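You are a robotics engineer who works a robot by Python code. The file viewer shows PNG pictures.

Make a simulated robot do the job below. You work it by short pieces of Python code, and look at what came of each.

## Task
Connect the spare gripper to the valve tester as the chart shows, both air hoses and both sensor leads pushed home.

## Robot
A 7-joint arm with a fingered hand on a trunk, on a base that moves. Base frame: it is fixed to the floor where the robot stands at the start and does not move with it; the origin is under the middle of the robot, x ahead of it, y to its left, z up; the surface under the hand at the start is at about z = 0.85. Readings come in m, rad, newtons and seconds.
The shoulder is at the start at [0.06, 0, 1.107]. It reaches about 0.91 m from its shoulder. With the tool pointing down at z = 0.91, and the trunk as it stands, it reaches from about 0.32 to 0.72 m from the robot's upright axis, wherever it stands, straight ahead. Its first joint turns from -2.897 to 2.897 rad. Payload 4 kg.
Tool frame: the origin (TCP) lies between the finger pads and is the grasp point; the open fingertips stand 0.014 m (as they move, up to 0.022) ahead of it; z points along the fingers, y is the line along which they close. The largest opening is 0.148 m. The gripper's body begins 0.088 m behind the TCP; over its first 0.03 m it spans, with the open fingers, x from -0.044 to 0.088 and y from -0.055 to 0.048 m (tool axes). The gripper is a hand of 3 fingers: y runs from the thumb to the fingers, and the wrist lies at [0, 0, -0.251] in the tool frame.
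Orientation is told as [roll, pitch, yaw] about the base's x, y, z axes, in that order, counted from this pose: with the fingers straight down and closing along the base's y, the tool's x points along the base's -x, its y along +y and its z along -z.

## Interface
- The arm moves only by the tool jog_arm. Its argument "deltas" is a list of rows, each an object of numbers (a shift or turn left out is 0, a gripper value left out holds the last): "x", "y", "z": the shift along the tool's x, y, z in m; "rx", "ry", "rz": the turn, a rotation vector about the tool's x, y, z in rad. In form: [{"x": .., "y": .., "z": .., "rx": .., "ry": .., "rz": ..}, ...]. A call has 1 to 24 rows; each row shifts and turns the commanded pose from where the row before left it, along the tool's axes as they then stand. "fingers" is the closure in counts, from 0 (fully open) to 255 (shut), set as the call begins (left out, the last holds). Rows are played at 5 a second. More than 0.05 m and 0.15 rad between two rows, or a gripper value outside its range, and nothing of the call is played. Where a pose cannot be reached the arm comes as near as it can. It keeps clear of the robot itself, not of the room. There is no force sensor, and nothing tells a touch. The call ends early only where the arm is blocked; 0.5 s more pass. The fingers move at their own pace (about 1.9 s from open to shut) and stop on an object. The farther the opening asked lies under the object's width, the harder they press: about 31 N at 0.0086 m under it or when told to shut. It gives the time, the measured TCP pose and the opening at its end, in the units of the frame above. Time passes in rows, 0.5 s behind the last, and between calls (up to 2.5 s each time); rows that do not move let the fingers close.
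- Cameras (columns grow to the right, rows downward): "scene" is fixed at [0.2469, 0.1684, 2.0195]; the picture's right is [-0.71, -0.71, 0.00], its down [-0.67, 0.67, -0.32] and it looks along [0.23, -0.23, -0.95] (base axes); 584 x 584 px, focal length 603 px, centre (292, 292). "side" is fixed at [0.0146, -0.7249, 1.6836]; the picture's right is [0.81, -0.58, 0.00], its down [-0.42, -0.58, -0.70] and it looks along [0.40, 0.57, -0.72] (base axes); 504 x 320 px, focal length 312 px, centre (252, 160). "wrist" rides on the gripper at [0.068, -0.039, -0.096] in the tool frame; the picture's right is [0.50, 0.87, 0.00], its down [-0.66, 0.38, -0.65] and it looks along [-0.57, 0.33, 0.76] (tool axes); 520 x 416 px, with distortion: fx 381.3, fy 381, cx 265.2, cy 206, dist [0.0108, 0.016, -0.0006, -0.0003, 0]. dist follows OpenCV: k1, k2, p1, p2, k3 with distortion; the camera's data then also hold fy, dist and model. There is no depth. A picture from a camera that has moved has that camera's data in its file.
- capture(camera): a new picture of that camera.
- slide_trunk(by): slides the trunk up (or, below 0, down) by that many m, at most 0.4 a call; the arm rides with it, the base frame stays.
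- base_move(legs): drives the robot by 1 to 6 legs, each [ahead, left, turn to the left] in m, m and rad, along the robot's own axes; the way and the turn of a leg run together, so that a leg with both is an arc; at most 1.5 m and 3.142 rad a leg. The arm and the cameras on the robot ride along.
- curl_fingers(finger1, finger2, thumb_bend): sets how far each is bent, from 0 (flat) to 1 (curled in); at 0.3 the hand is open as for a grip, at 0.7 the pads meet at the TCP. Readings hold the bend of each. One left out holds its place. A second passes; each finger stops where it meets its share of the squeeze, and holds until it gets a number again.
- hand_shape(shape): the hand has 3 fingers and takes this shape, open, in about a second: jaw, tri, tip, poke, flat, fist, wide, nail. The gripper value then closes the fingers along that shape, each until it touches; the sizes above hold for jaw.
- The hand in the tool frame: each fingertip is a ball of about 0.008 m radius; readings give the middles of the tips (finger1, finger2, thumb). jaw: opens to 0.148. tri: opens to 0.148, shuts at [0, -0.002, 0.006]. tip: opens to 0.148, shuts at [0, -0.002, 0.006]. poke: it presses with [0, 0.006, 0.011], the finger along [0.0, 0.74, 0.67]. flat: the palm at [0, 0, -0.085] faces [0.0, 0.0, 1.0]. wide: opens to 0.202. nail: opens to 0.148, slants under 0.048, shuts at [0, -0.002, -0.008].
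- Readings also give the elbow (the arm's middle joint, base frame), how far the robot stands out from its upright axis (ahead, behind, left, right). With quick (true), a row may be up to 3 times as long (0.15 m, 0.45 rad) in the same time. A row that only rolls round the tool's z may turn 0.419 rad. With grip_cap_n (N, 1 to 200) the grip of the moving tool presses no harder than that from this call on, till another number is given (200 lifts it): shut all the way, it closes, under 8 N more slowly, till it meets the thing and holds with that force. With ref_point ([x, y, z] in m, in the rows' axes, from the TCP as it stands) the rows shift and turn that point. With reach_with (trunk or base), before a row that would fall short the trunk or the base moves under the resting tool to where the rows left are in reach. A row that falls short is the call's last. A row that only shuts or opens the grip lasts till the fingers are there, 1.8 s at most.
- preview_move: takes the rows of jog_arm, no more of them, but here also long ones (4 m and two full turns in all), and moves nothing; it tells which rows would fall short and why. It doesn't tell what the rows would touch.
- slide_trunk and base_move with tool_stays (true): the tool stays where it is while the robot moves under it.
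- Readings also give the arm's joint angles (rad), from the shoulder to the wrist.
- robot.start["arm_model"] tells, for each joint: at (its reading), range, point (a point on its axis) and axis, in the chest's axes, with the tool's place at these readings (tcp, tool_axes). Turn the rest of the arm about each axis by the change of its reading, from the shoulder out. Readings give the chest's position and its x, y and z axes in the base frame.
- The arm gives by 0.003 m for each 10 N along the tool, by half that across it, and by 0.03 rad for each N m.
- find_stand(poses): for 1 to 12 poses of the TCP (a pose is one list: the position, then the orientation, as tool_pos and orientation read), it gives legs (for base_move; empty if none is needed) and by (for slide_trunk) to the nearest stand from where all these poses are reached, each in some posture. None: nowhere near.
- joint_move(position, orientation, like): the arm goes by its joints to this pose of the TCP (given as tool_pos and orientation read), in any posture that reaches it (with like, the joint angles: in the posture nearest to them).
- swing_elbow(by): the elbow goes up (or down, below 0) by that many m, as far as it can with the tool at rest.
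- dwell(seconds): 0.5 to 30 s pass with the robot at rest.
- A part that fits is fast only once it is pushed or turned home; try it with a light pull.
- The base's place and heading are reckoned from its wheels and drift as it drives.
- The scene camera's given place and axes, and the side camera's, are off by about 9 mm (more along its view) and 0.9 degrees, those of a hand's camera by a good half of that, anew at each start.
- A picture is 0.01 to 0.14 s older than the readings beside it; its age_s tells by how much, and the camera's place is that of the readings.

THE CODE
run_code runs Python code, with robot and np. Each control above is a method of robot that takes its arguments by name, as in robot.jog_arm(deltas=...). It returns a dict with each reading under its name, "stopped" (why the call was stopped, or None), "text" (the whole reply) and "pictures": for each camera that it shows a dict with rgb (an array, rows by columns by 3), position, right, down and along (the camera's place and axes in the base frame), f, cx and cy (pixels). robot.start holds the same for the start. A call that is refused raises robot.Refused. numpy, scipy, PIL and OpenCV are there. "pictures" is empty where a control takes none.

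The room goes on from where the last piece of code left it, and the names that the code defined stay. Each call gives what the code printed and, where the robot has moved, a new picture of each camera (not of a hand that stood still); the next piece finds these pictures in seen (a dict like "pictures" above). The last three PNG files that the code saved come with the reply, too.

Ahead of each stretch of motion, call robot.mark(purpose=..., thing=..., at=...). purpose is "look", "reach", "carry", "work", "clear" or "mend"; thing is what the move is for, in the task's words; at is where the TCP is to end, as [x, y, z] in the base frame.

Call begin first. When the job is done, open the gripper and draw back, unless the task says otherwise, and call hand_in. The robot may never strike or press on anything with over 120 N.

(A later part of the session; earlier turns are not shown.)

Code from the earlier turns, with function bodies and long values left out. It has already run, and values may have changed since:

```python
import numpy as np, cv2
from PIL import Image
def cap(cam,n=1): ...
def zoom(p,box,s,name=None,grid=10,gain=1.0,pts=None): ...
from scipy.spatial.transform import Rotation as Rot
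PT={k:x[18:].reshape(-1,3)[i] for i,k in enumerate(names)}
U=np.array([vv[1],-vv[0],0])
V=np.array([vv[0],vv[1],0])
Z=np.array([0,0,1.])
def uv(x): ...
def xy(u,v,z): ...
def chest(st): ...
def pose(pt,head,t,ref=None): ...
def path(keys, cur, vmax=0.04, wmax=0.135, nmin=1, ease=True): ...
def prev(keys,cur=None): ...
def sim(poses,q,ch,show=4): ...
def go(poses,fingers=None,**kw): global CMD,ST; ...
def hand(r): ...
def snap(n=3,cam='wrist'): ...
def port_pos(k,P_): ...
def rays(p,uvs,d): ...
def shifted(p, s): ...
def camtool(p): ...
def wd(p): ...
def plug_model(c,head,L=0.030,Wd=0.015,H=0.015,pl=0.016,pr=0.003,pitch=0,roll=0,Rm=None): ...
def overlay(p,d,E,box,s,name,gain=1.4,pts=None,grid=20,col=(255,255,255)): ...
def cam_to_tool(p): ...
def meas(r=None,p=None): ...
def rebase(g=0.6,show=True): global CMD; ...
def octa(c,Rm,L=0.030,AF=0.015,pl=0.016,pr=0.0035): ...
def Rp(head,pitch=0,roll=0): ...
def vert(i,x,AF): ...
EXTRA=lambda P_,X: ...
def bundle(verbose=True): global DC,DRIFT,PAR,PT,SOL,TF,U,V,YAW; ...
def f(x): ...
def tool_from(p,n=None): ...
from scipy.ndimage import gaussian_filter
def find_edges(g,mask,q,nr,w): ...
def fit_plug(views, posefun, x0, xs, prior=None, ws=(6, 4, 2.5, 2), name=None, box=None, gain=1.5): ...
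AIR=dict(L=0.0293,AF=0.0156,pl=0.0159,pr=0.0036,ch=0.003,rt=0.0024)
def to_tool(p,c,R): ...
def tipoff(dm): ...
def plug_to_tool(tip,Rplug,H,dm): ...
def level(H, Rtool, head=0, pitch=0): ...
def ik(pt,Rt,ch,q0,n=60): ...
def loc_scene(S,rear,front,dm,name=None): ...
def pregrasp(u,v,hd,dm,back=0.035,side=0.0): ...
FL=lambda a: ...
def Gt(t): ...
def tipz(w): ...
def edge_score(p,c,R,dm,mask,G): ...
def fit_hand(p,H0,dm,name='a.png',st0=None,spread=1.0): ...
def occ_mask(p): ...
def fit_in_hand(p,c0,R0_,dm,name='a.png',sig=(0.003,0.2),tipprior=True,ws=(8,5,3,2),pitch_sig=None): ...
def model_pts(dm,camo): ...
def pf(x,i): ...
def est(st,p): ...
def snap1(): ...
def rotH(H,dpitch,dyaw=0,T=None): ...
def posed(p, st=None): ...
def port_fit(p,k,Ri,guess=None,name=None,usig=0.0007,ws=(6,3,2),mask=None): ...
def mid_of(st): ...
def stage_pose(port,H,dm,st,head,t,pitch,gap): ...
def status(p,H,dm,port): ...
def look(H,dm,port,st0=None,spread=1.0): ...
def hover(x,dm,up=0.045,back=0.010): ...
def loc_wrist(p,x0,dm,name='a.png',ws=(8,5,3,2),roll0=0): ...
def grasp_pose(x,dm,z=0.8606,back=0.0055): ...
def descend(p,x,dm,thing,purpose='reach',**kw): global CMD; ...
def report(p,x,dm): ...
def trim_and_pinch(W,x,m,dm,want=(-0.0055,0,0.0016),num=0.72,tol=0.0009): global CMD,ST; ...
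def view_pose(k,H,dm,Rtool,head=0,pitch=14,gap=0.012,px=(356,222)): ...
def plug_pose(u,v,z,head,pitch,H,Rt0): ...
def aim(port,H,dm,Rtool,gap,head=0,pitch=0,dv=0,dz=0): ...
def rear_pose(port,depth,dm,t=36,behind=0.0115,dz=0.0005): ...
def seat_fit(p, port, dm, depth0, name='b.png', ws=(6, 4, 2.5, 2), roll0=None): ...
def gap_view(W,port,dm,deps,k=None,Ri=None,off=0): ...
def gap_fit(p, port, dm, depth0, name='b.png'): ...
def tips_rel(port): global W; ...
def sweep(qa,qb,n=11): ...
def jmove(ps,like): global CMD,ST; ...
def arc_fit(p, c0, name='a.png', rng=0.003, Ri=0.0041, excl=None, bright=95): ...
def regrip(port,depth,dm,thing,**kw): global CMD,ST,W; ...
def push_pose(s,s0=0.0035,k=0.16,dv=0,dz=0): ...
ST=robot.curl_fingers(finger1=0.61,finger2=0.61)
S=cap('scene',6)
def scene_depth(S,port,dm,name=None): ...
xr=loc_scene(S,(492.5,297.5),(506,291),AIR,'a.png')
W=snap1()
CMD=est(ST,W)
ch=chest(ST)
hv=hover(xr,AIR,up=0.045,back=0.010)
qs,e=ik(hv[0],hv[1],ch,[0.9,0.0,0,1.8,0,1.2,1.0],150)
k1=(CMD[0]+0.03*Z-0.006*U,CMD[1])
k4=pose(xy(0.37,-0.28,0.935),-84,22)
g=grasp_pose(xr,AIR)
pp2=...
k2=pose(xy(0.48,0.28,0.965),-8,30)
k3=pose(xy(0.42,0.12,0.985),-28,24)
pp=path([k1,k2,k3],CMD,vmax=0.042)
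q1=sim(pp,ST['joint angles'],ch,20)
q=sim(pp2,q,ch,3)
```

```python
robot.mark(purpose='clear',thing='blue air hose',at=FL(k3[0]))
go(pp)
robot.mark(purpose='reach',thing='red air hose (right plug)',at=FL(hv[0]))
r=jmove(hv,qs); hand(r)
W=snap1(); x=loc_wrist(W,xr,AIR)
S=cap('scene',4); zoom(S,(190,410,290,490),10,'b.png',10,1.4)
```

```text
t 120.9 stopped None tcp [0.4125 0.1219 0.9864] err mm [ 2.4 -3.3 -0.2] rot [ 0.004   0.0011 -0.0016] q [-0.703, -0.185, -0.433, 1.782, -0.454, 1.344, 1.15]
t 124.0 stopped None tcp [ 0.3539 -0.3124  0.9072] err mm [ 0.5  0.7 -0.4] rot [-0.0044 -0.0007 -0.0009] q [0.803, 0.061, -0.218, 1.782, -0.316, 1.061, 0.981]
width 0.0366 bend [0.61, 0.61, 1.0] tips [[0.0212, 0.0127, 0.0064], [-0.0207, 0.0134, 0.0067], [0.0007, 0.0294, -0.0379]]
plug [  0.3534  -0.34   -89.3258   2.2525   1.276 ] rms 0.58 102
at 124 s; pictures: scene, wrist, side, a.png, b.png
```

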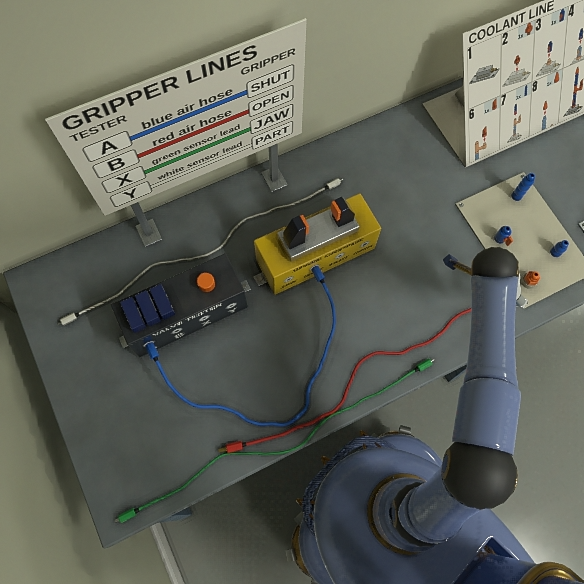

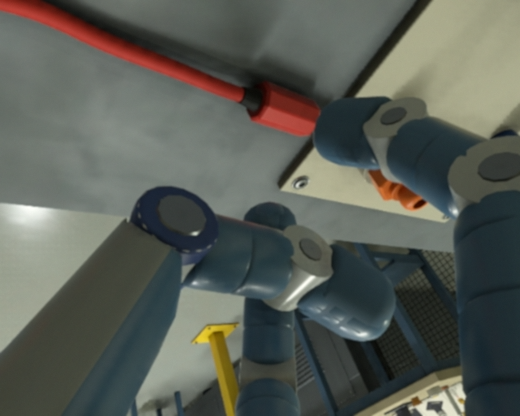

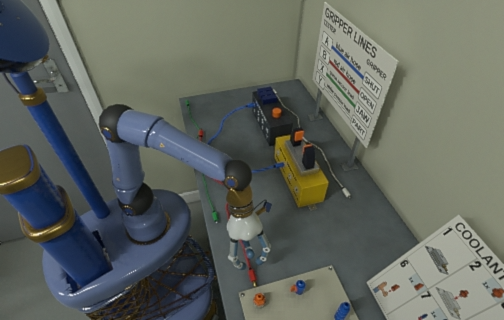

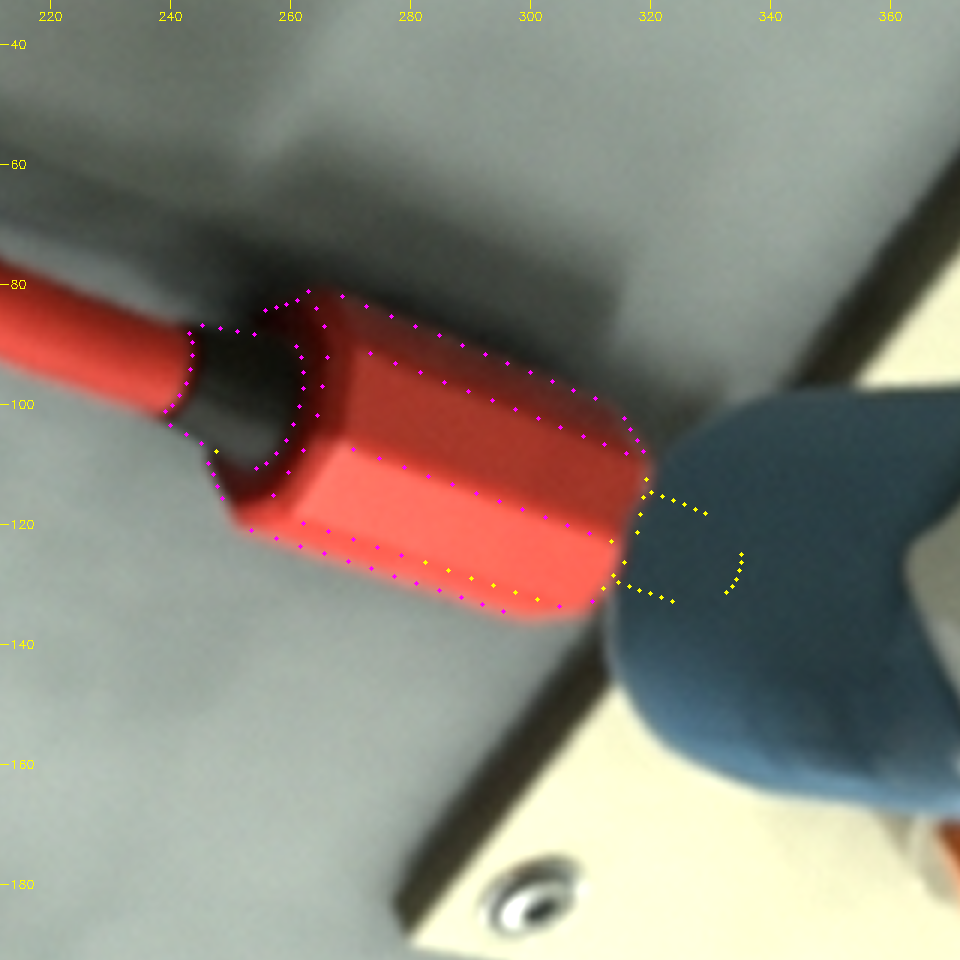

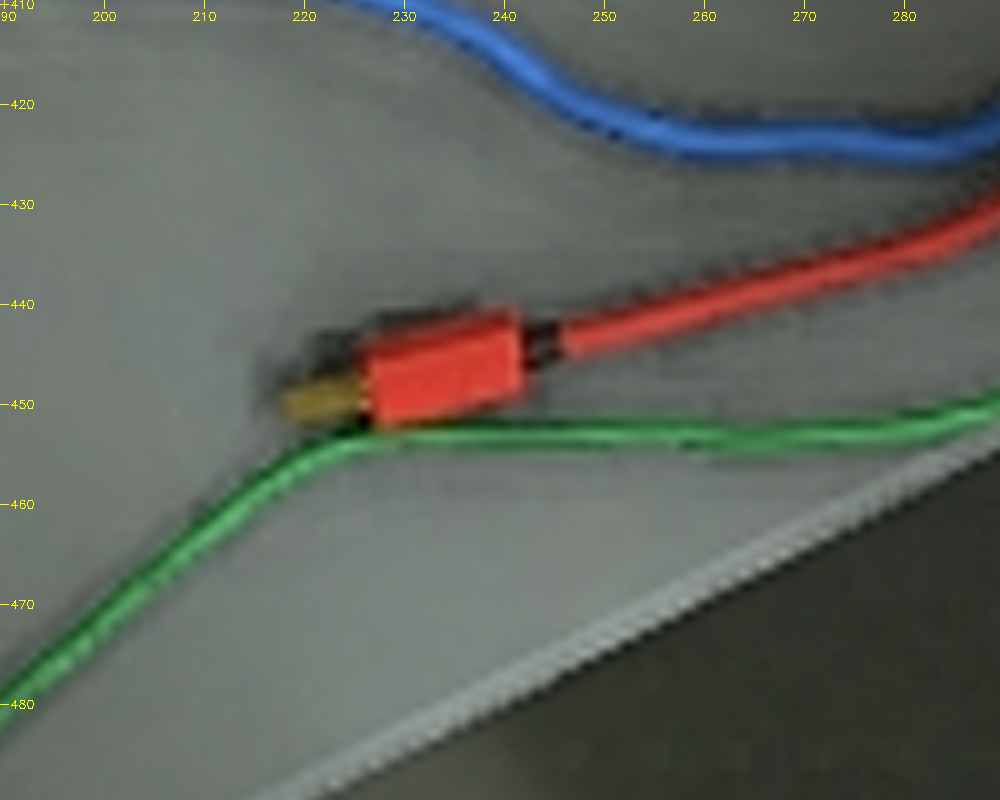

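```python
g=descend(W,x,AIR,'red air hose (right plug)')
W=snap1(); x2=loc_wrist(W,x,AIR,ws=(5,3,2)); m=report(W,x2,AIR)
```

```text
t 125.3 stopped None tcp [ 0.3526 -0.3252  0.8615] err mm [-0.6 -1.8 -1.1] rot [0.0009 0.007  0.0016] q [0.813, 0.12, -0.237, 1.854, -0.323, 0.939, 1.0]
width 0.0366 bend [0.61, 0.61, 1.0] tips [[0.0212, 0.0127, 0.0064], [-0.0207, 0.0134, 0.0067], [0.0007, 0.0294, -0.0379]]
plug [  0.3547  -0.3389 -89.7928   2.7763   0.0938] rms 0.64 112
finger1, finger2 in plug frame mm [[-0.1, 19.3, 1.5], [1.1, -22.6, 1.8]] pinch [-3.  -2.   0.8] z 0.8598
at 125 s; pictures: scene, wrist, side, a.png
```

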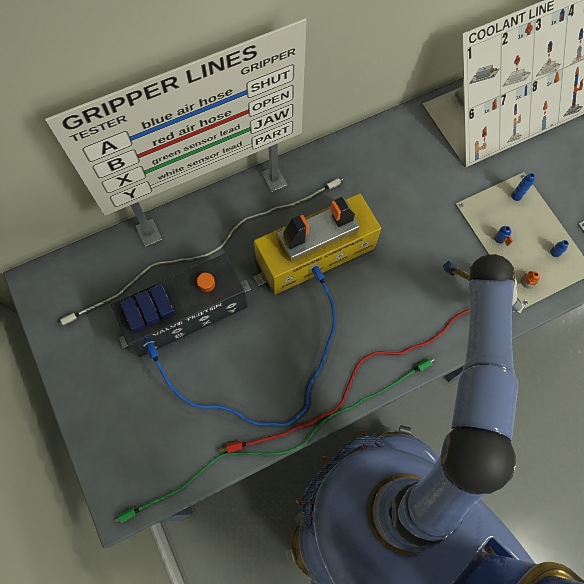

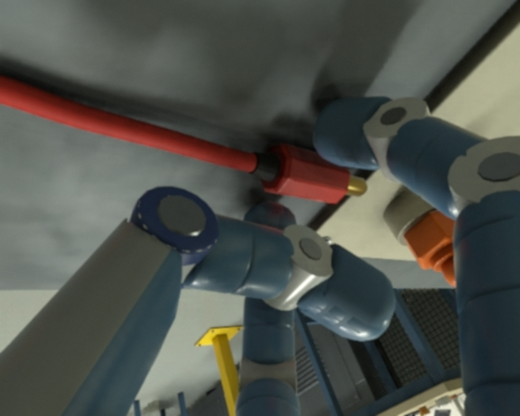

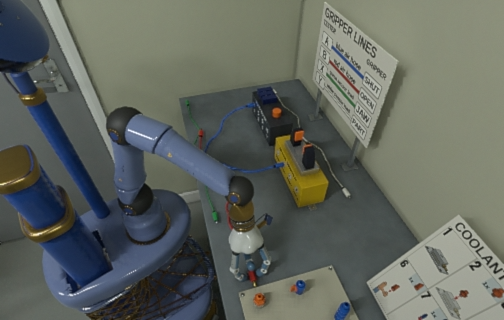

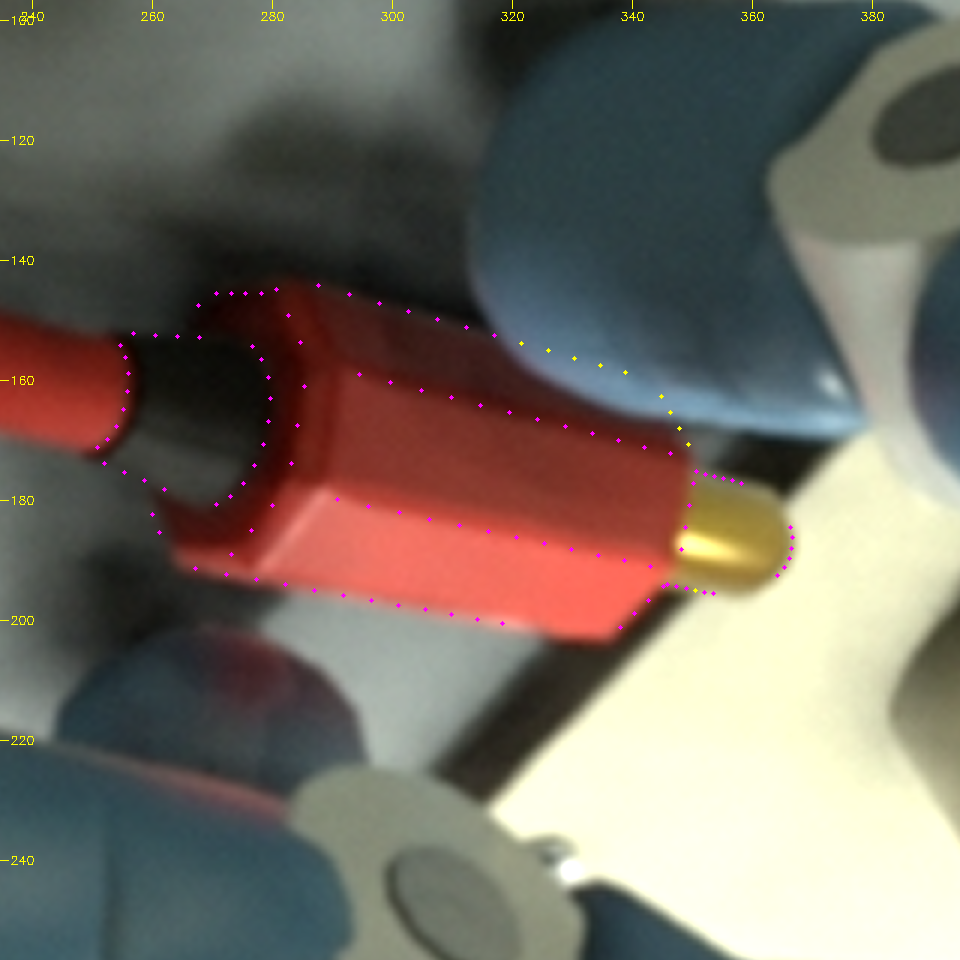

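```python
W,H=trim_and_pinch(W,x2,m,AIR,want=(-0.005,-0.0007,0.0015))
status(W,H,AIR,PT['OPEN'])
```

```text
t 126.0 stopped None tcp [ 0.3541 -0.3232  0.8634] err mm [ 0.2 -0.3  0.9] rot [ 0.0001 -0.     -0.0001] q [0.808, 0.117, -0.234, 1.854, -0.325, 0.946, 1.009]
width 0.0384 bend [0.65, 0.66, 1.0] tips [[0.0138, 0.0059, 0.0082], [-0.0125, 0.0048, 0.0079], [-0.0006, 0.0282, -0.038]]
scores [np.float64(2.65), np.float64(2.65), np.float64(2.65), np.float64(2.65), np.float64(2.65), np.float64(2.64)]
rms 0.67 96 world centre [ 0.3539 -0.3385  0.8606] head -92.1 pitch 0.1 tips in plug frame mm [[-5.7, 13.2, -0.1], [-5.4, -13.1, 1.1]] pin tip in tool mm [-1.2 38.6 22.1]
tip distance 0.02632470322719707
tip - port mm (u,v,z) [-209.  -237.5  -45. ] plug head -92.2 pitch 0.1 hand head -89.2 tilt 22.2
at 127 s; pictures: scene, wrist, side, a.png
```

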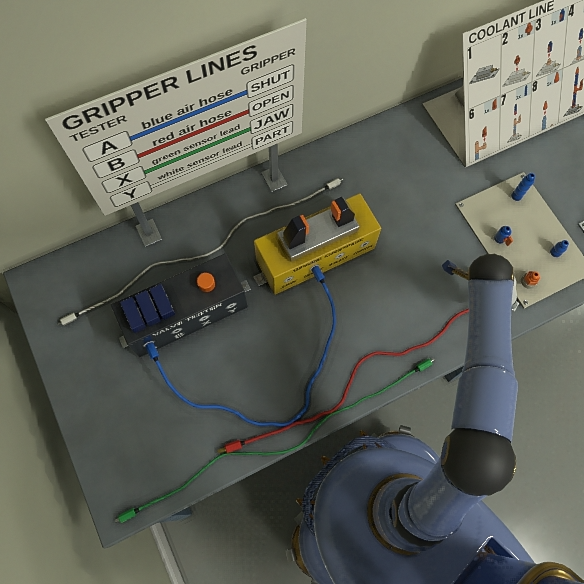

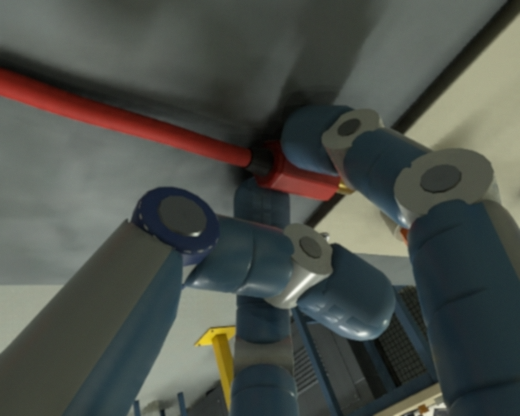

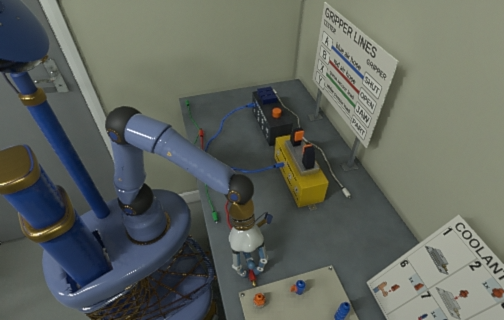

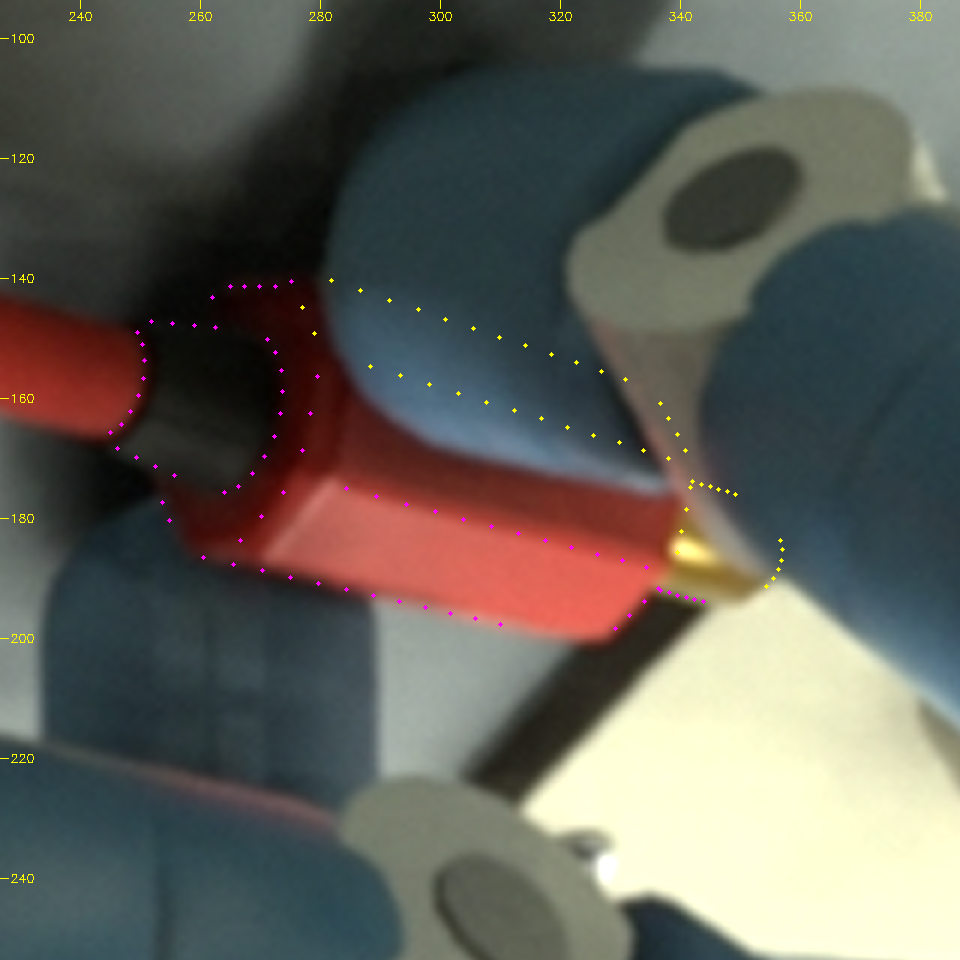

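```python
CMD=est(ST,W); Rt0=CMD[1]; st0=ST; pO=PT['OPEN']+0.0012*Z
kO=aim(pO,H,AIR,Rt0,0.009,head=0,pitch=5)
keys=[plug_pose(0.360,-0.333,0.876,-88,6,H,Rt0),plug_pose(0.425,-0.305,0.892,-58,11,H,Rt0),plug_pose(0.485,-0.235,0.896,-26,11,H,Rt0),plug_pose(0.505,-0.155,0.900,-5,9,H,Rt0),kO]
pp=path(keys,CMD,vmax=0.02,wmax=0.1); print(len(pp),prev(pp)[:30])
robot.mark(purpose='carry',thing='red air hose to gripper port OPEN',at=FL(kO[0]))
r=go(pp); hand(r)
W,H=look(H,AIR,pO,st0,spread=1.5)
```

```text
18 every row is in reach
fingerti
t 131.0 stopped None tcp [ 0.5083 -0.1283  0.9068] err mm [ 0.2  3.  -1.7] rot [ 0.0058  0.0022 -0.0015] q [0.632, 0.047, -0.129, 1.824, 0.286, 0.866, -0.621]
width 0.0395 bend [0.66, 0.66, 1.0] tips [[0.0125, 0.0028, 0.008], [-0.0132, 0.003, 0.0084], [-0.0002, 0.0289, -0.0388]]
scores [np.float64(3.04), np.float64(3.04), np.float64(3.04), np.float64(3.04), np.float64(3.04), np.float64(3.04)]
rms 0.44 83 world centre [ 0.5223 -0.1289  0.9019] head 4.3 pitch 7.1 tips in plug frame mm [[-6.8, 12.9, 1.1], [-7.1, -12.8, 1.4]] pin tip in tool mm [ 0.6 37.7 22.2]
tip - port mm (u,v,z) [-9.   4.2 -1.8] plug head 4.3 pitch 7.0 hand head 2.8 tilt 27.0
at 134 s; pictures: scene, wrist, side, b.png, a.png
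```

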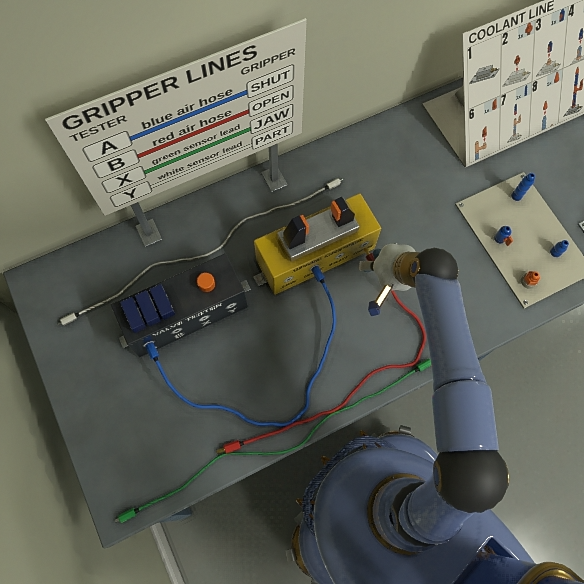

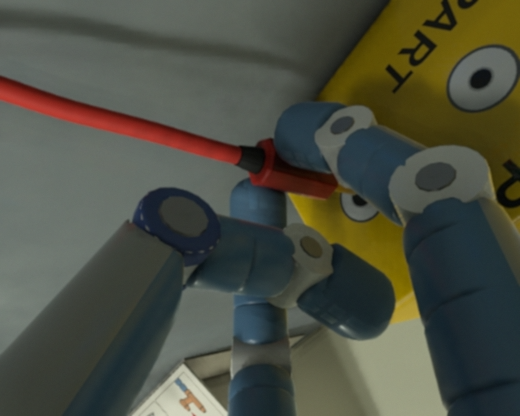

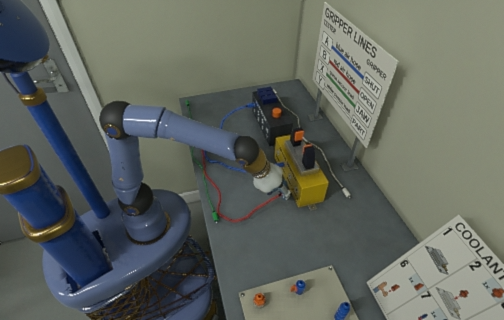

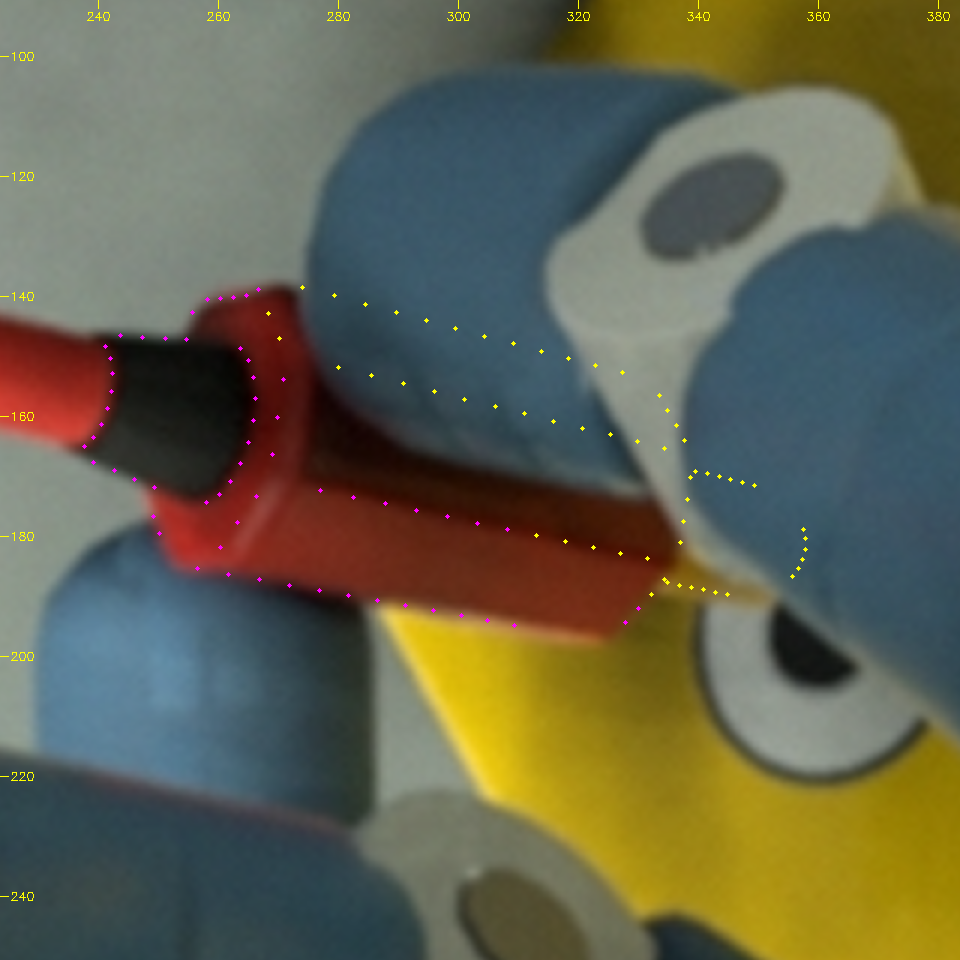

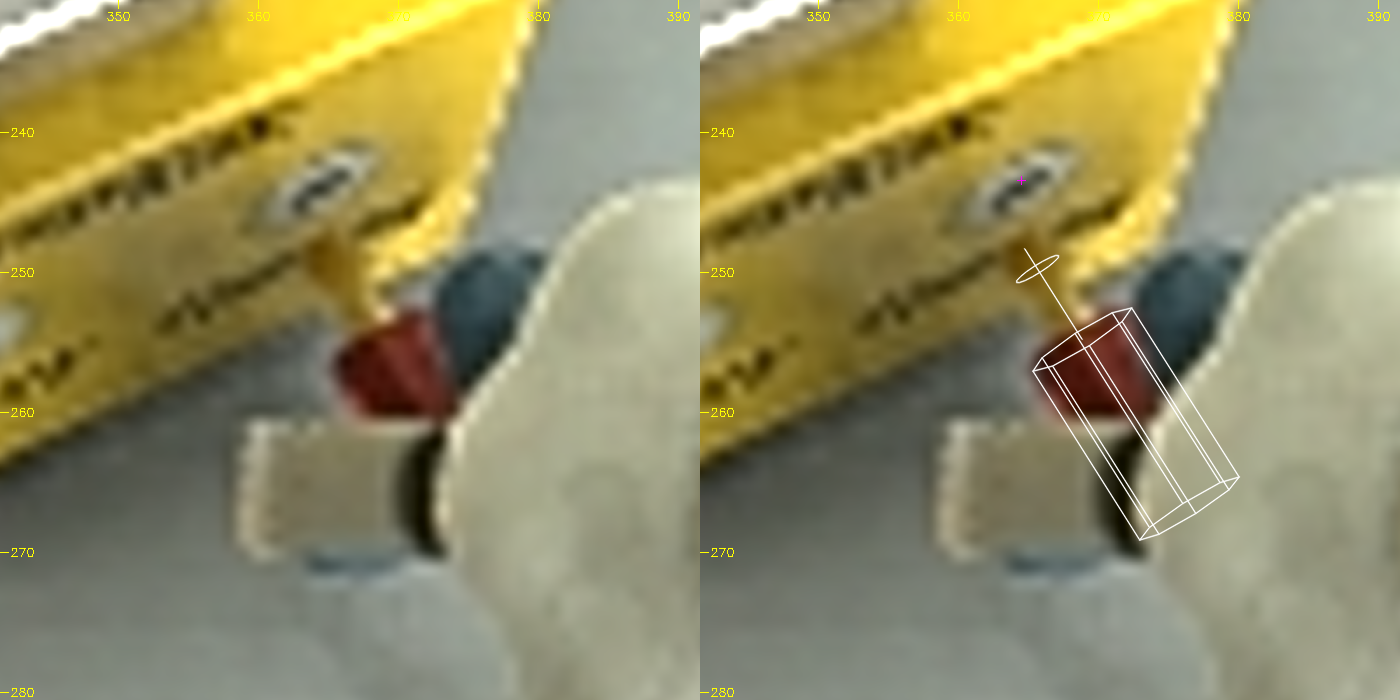

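```python
W=snap1(); pO2=arc_fit(W,pO,name='a.png'); pP=port_fit(W,'PART',0.0029,name='b.png'); status(W,H,AIR,pO2)
```

```text
ring [ 0.5615 -0.1309  0.9064] shift mm [-0.7 -0. ] sd [0.04 0.05] n 50 med 0.24
port PART [ 0.5609 -0.0731  0.9068] shift mm [-0.6 -0.8  1.5] rms 0.64 96
tip - port mm (u,v,z) [-9.   4.8 -1.9] plug head 4.3 pitch 7.0 hand head 2.8 tilt 27.0
at 135 s; pictures: a.png, b.png
```

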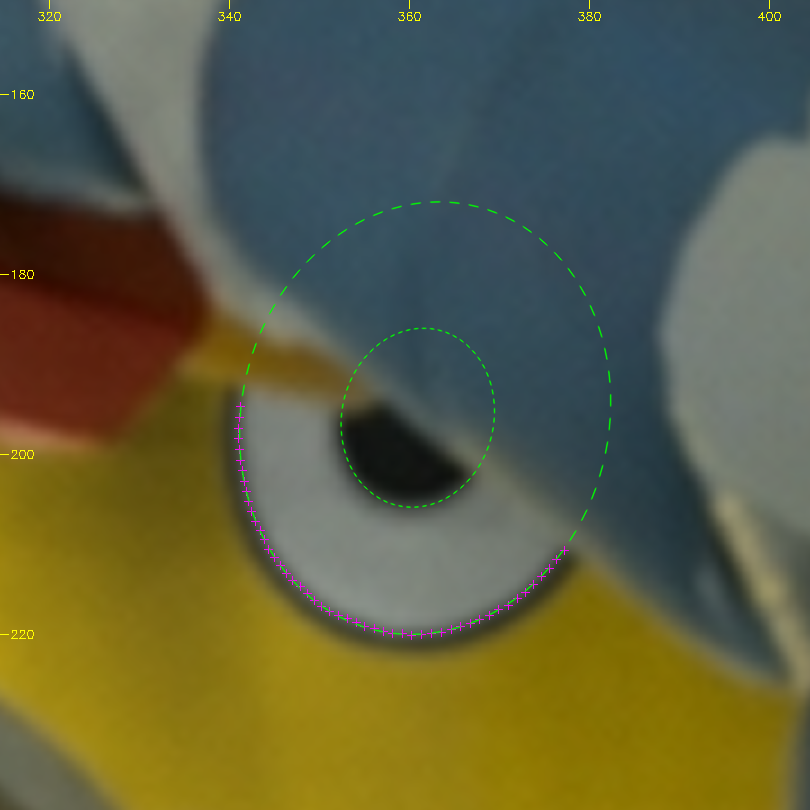

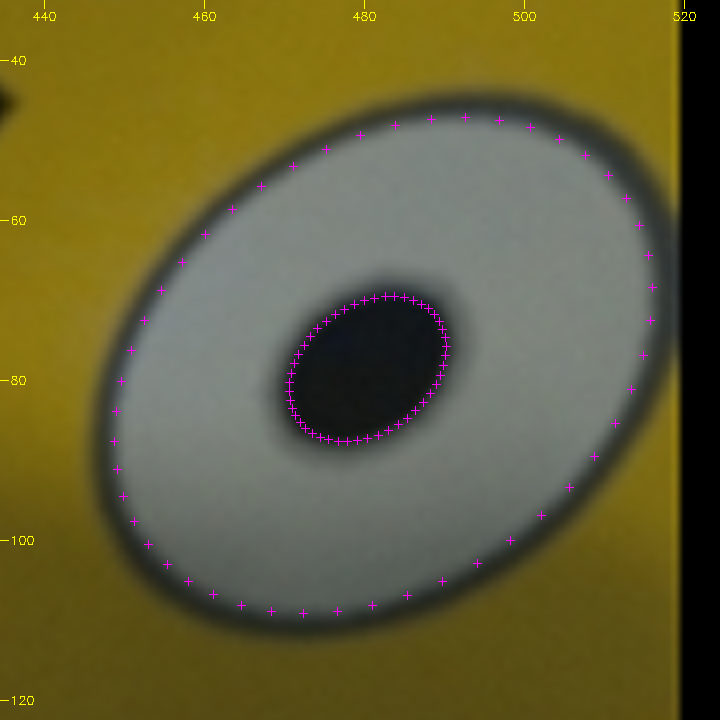

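```python
CMD=est(ST,W); st0=ST
k=aim(pO2,H,AIR,CMD[1],0.003,head=0,pitch=2.0)
r=go(path([k],CMD,vmax=0.004,wmax=0.04)); hand(r)
W,H=look(H,AIR,pO2,st0)
pO2=arc_fit(W,pO2,name='c.png'); status(W,H,AIR,pO2)
```

```text
t 135.9 stopped None tcp [ 0.5148 -0.1319  0.9135] err mm [-0.4 -1.5  0.6] rot [-0.0034 -0.0039 -0.0039] q [0.599, 0.101, -0.126, 1.714, 0.171, 0.967, -0.435]
width 0.0391 bend [0.66, 0.66, 1.0] tips [[0.0125, 0.0028, 0.008], [-0.0132, 0.003, 0.0084], [0.0, 0.0282, -0.0382]]
scores [np.float64(3.14), np.float64(3.14), np.float64(3.14), np.float64(3.14), np.float64(3.14), np.float64(3.14)]
rms 0.57 83 world centre [ 0.5284 -0.1326  0.9081] head 2.5 pitch 9.0 tips in plug frame mm [[-6.5, 12.8, 1.2], [-7.9, -12.9, 1.5]] pin tip in tool mm [ 2.3 39.3 18.1]
tip - port mm (u,v,z) [-3.1 -0.3  5.4] plug head 2.4 pitch 9.0 hand head -1.5 tilt 22.2
ring [ 0.5615 -0.131   0.9064] shift mm [-0.1 -0. ] sd [0.14 0.12] n 19 med 0.13
tip - port mm (u,v,z) [-3.1 -0.2  5.4] plug head 2.4 pitch 9.0 hand head -1.5 tilt 22.2
at 139 s; pictures: scene, wrist, side, b.png, a.png, c.png
```

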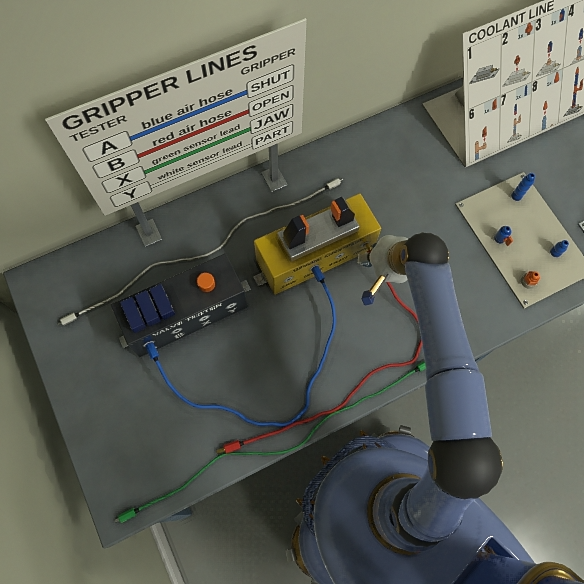

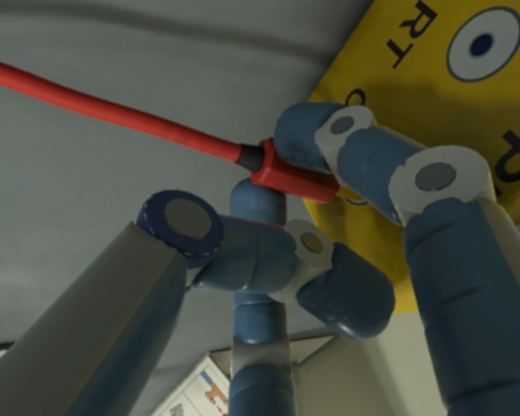

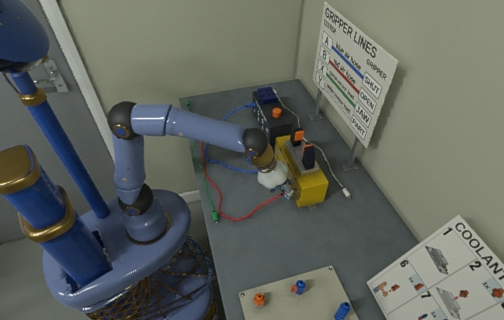

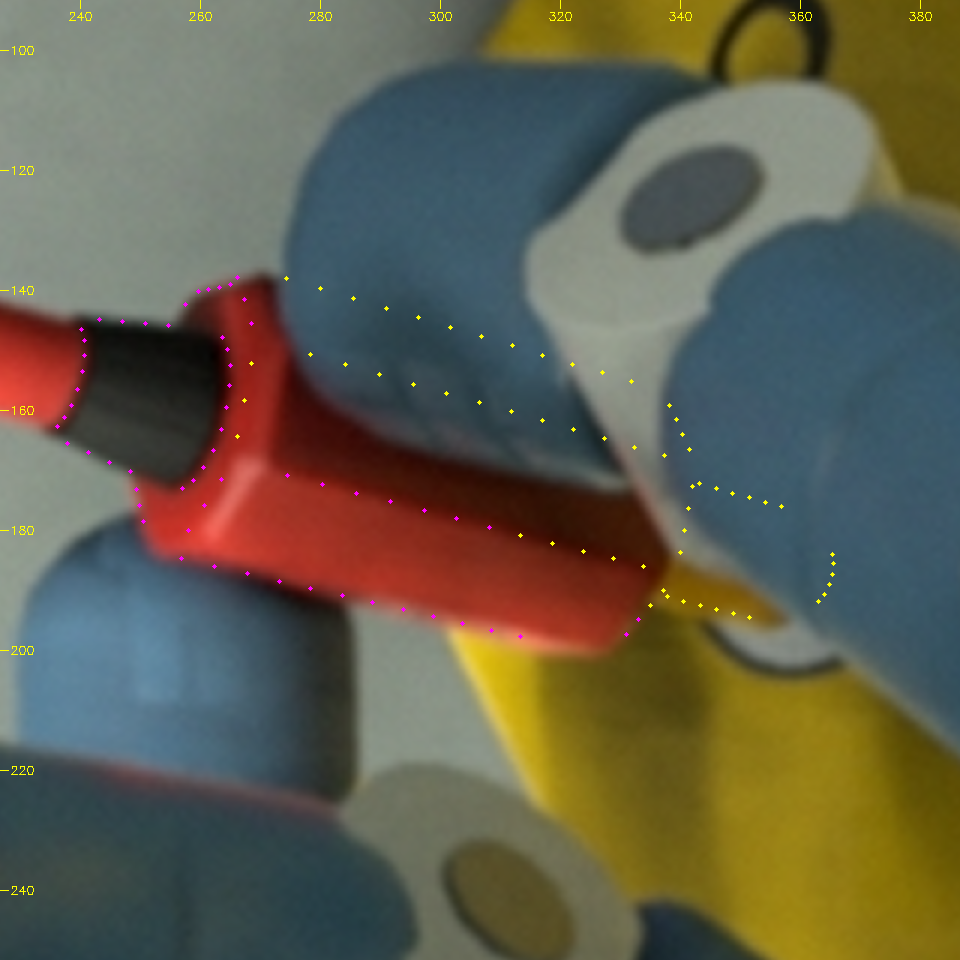

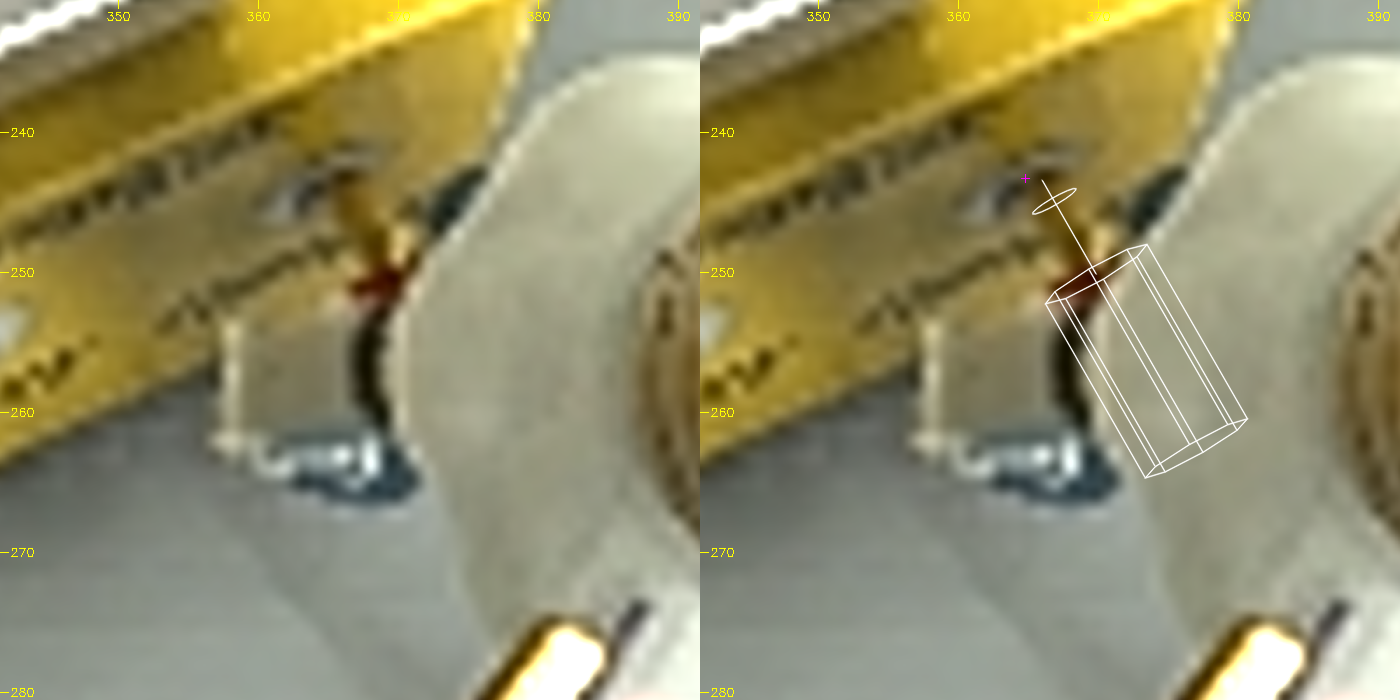

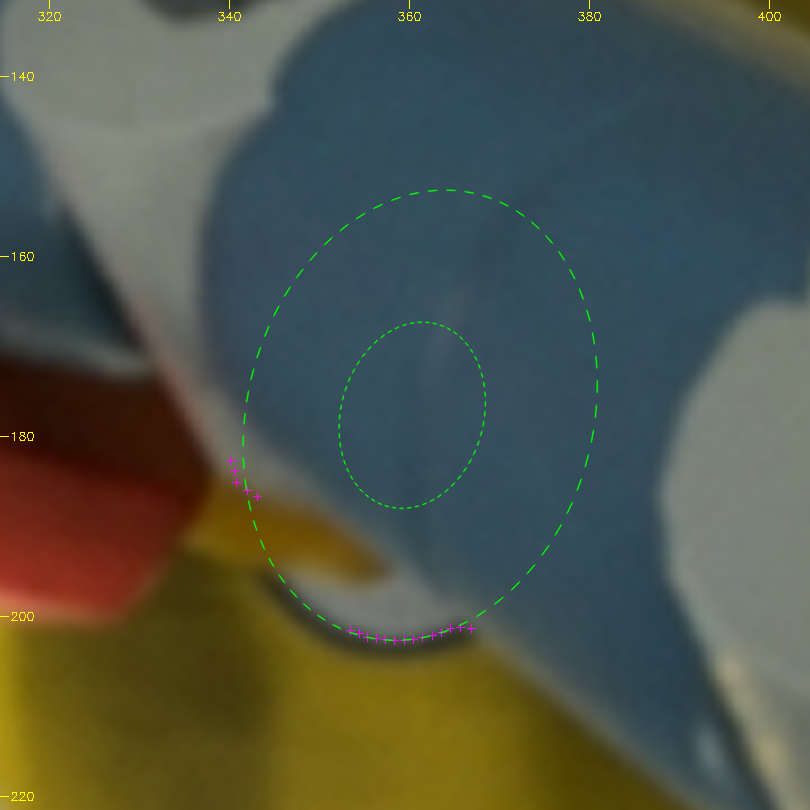

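```python
W=snap1(); mk=occ_mask(W); b=zoom(W,(220,110,400,230),6,None,20,1.5); mm=cv2.resize(mk[110:230,220:400].astype(np.uint8),None,fx=6,fy=6,interpolation=cv2.INTER_NEAREST); b[mm>0]=(b[mm>0]*0.6+np.array([0,100,0])*0.8).astype(np.uint8); Image.fromarray(b).save('a.png')
```

```text
at 139 s; pictures: a.png
```

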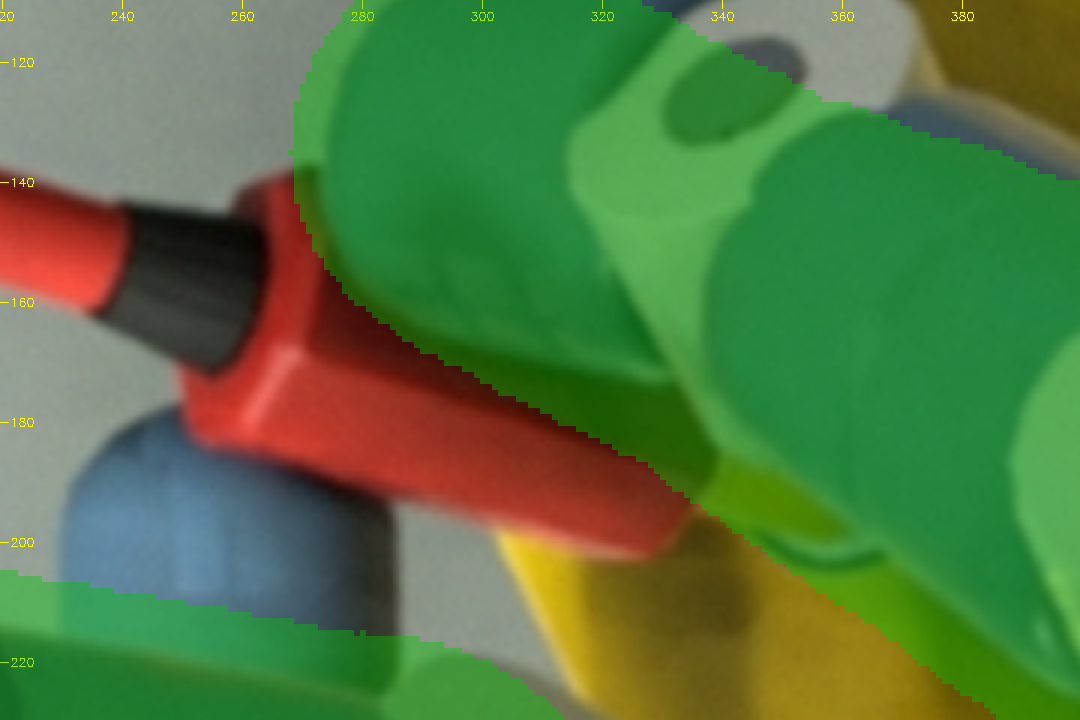

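```python
occ_geo=occ_mask if 'occ_geo' not in globals() else occ_geo
def occ_mask(p):
    m=occ_geo(p); I=gaussian_filter(p['rgbf'],(0.7,0.7,0)); R_,G_,B_=I[...,0],I[...,1],I[...,2]
    nf=((R_-B_>0.4*R_+4)|(G_-np.maximum(R_,B_)>0.2*G_+4)).astype(np.uint8)
    nf=cv2.erode(cv2.morphologyEx(nf,cv2.MORPH_CLOSE,np.ones((3,3),np.uint8)),np.ones((5,5),np.uint8))
    return (m&(1-nf)).astype(np.uint8)
W=snap(3); H=fit_hand(W,H,AIR,name='b.png',spread=1.3); status(W,H,AIR,pO2); print(W['st']['t'])
```

```text
scores [np.float64(3.18), np.float64(3.17), np.float64(3.17), np.float64(3.16), np.float64(3.16), np.float64(3.15)]
rms 0.59 92 world centre [ 0.5286 -0.1327  0.9088] head 2.6 pitch 13.6 tips in plug frame mm [[-6.6, 13.0, 1.4], [-8.1, -12.7, 1.4]] pin tip in tool mm [ 2.1 40.1 15.3]
tip - port mm (u,v,z) [-3.4 -0.4  8.4] plug head 2.4 pitch 13.6 hand head -1.5 tilt 22.2
135.9
at 139 s; pictures: b.png
```

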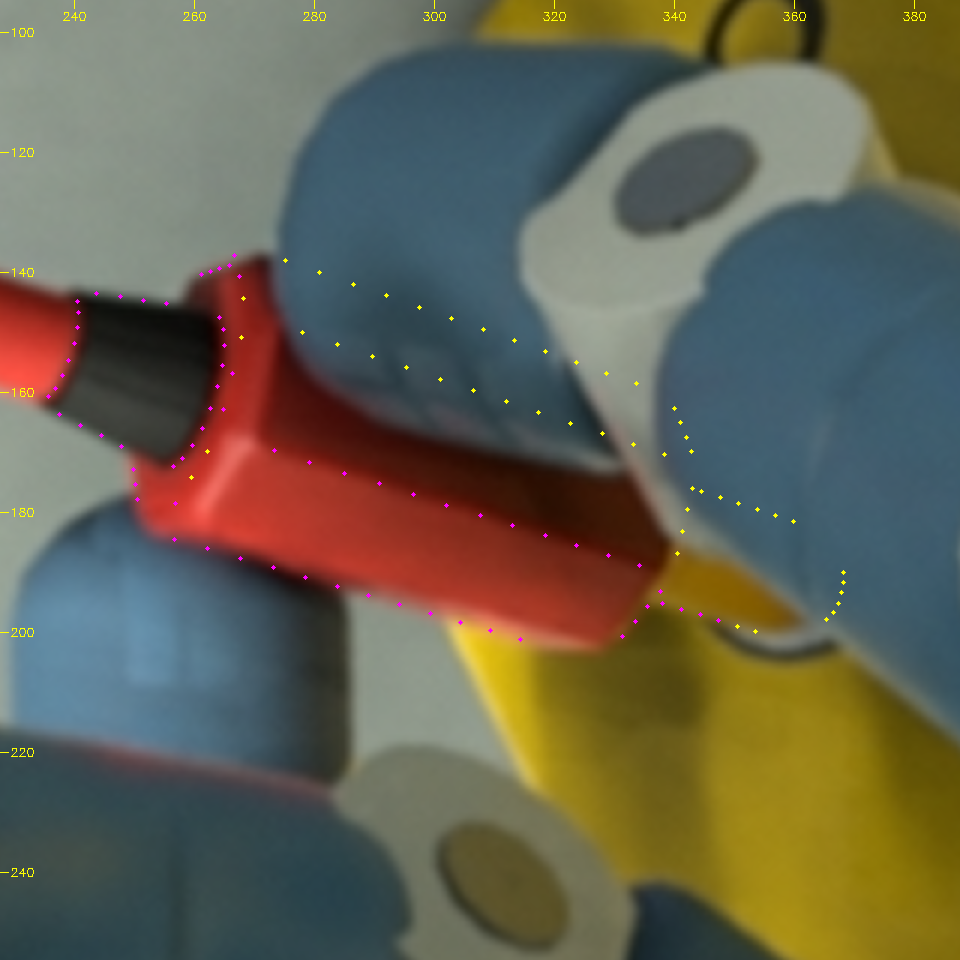

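```python
CMD=est(ST,W); st0=ST; Rt0=CMD[1]
def pivot(H,st,dth):
    # the plug turned nose-up by dth (deg) about the pinch
    m=mid_of(st); Rr=Rot.from_rotvec(H[1][:,1]*-np.radians(dth)).as_matrix(); return m+Rr@(H[0]-m),Rr@H[1]
def pitch_of(H,Rt): return np.degrees(np.arcsin((Rt@H[1][:,0])[2]))
def thread(port,H,st,Rt,dm,d,th,dv=0,dz=0):
    # hand keeps its attitude; plug at pitch th with its axis through the hole's mouth, tip d inside
    Hh=pivot(H,st,th-pitch_of(H,Rt)); f=Rt@Hh[1][:,0]; tip=port+f*d+dv*V+dz*Z
    return tip-Rt@(Hh[0]+Hh[1][:,0]*tipoff(dm)),Rt
print(pitch_of(pivot(H,st0,1),Rt0))
ks=[thread(pO2,H,st0,Rt0,AIR,d*1e-3,th,dv=0.0003,dz=dz*1e-3) for d,th,dz in [(-3.2,13.8,2.5),(-2.5,14.1,0.3),(-0.5,14.3,0),(1.5,14.3,0),(3.5,12.5,0)]]
print([np.round(uv(k[0]-CMD[0])*1e3,1) for k in ks])
robot.mark(purpose='work',thing='red air hose into gripper port OPEN',at=FL(thread(pO2,H,st0,Rt0,AIR,0.014,1)[0]))
r=go(ks); hand(r); H0_=H
W,H2=look(H,AIR,pO2,st0)
```

```text
14.582965211828638
[array([ 0.3,  0.5, -6.8]), array([ 1. ,  0.6, -9.1]), array([ 3. ,  0.6, -9. ]), array([ 4.9,  0.7, -8.5]), array([ 6.6,  0.8, -7. ])]
t 140.0 stopped None tcp [ 0.5215 -0.1316  0.9057] err mm [-0.3 -0.2 -1.1] rot [ 0.0009 -0.0007  0.0001] q [0.593, 0.124, -0.122, 1.714, 0.173, 0.946, -0.433]
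width 0.0397 bend [0.67, 0.67, 1.0] tips [[0.0133, 0.0016, 0.0067], [-0.0137, 0.0021, 0.0074], [0.0, 0.029, -0.0378]]
scores [np.float64(3.25), np.float64(3.24), np.float64(3.24), np.float64(3.24), np.float64(3.23), np.float64(3.23)]
rms 0.56 95 world centre [ 0.533  -0.1319  0.8999] head 3.6 pitch 16.3 tips in plug frame mm [[-5.5, 13.8, 1.9], [-7.3, -13.2, 1.9]] pin tip in tool mm [ 2.7 38.3 12.7]
tip - port mm (u,v,z) [0.8 1.5 1.4] plug head 3.6 pitch 16.3 hand head -1.5 tilt 22.2
at 140 s; pictures: scene, wrist, side, b.png, a.png
```

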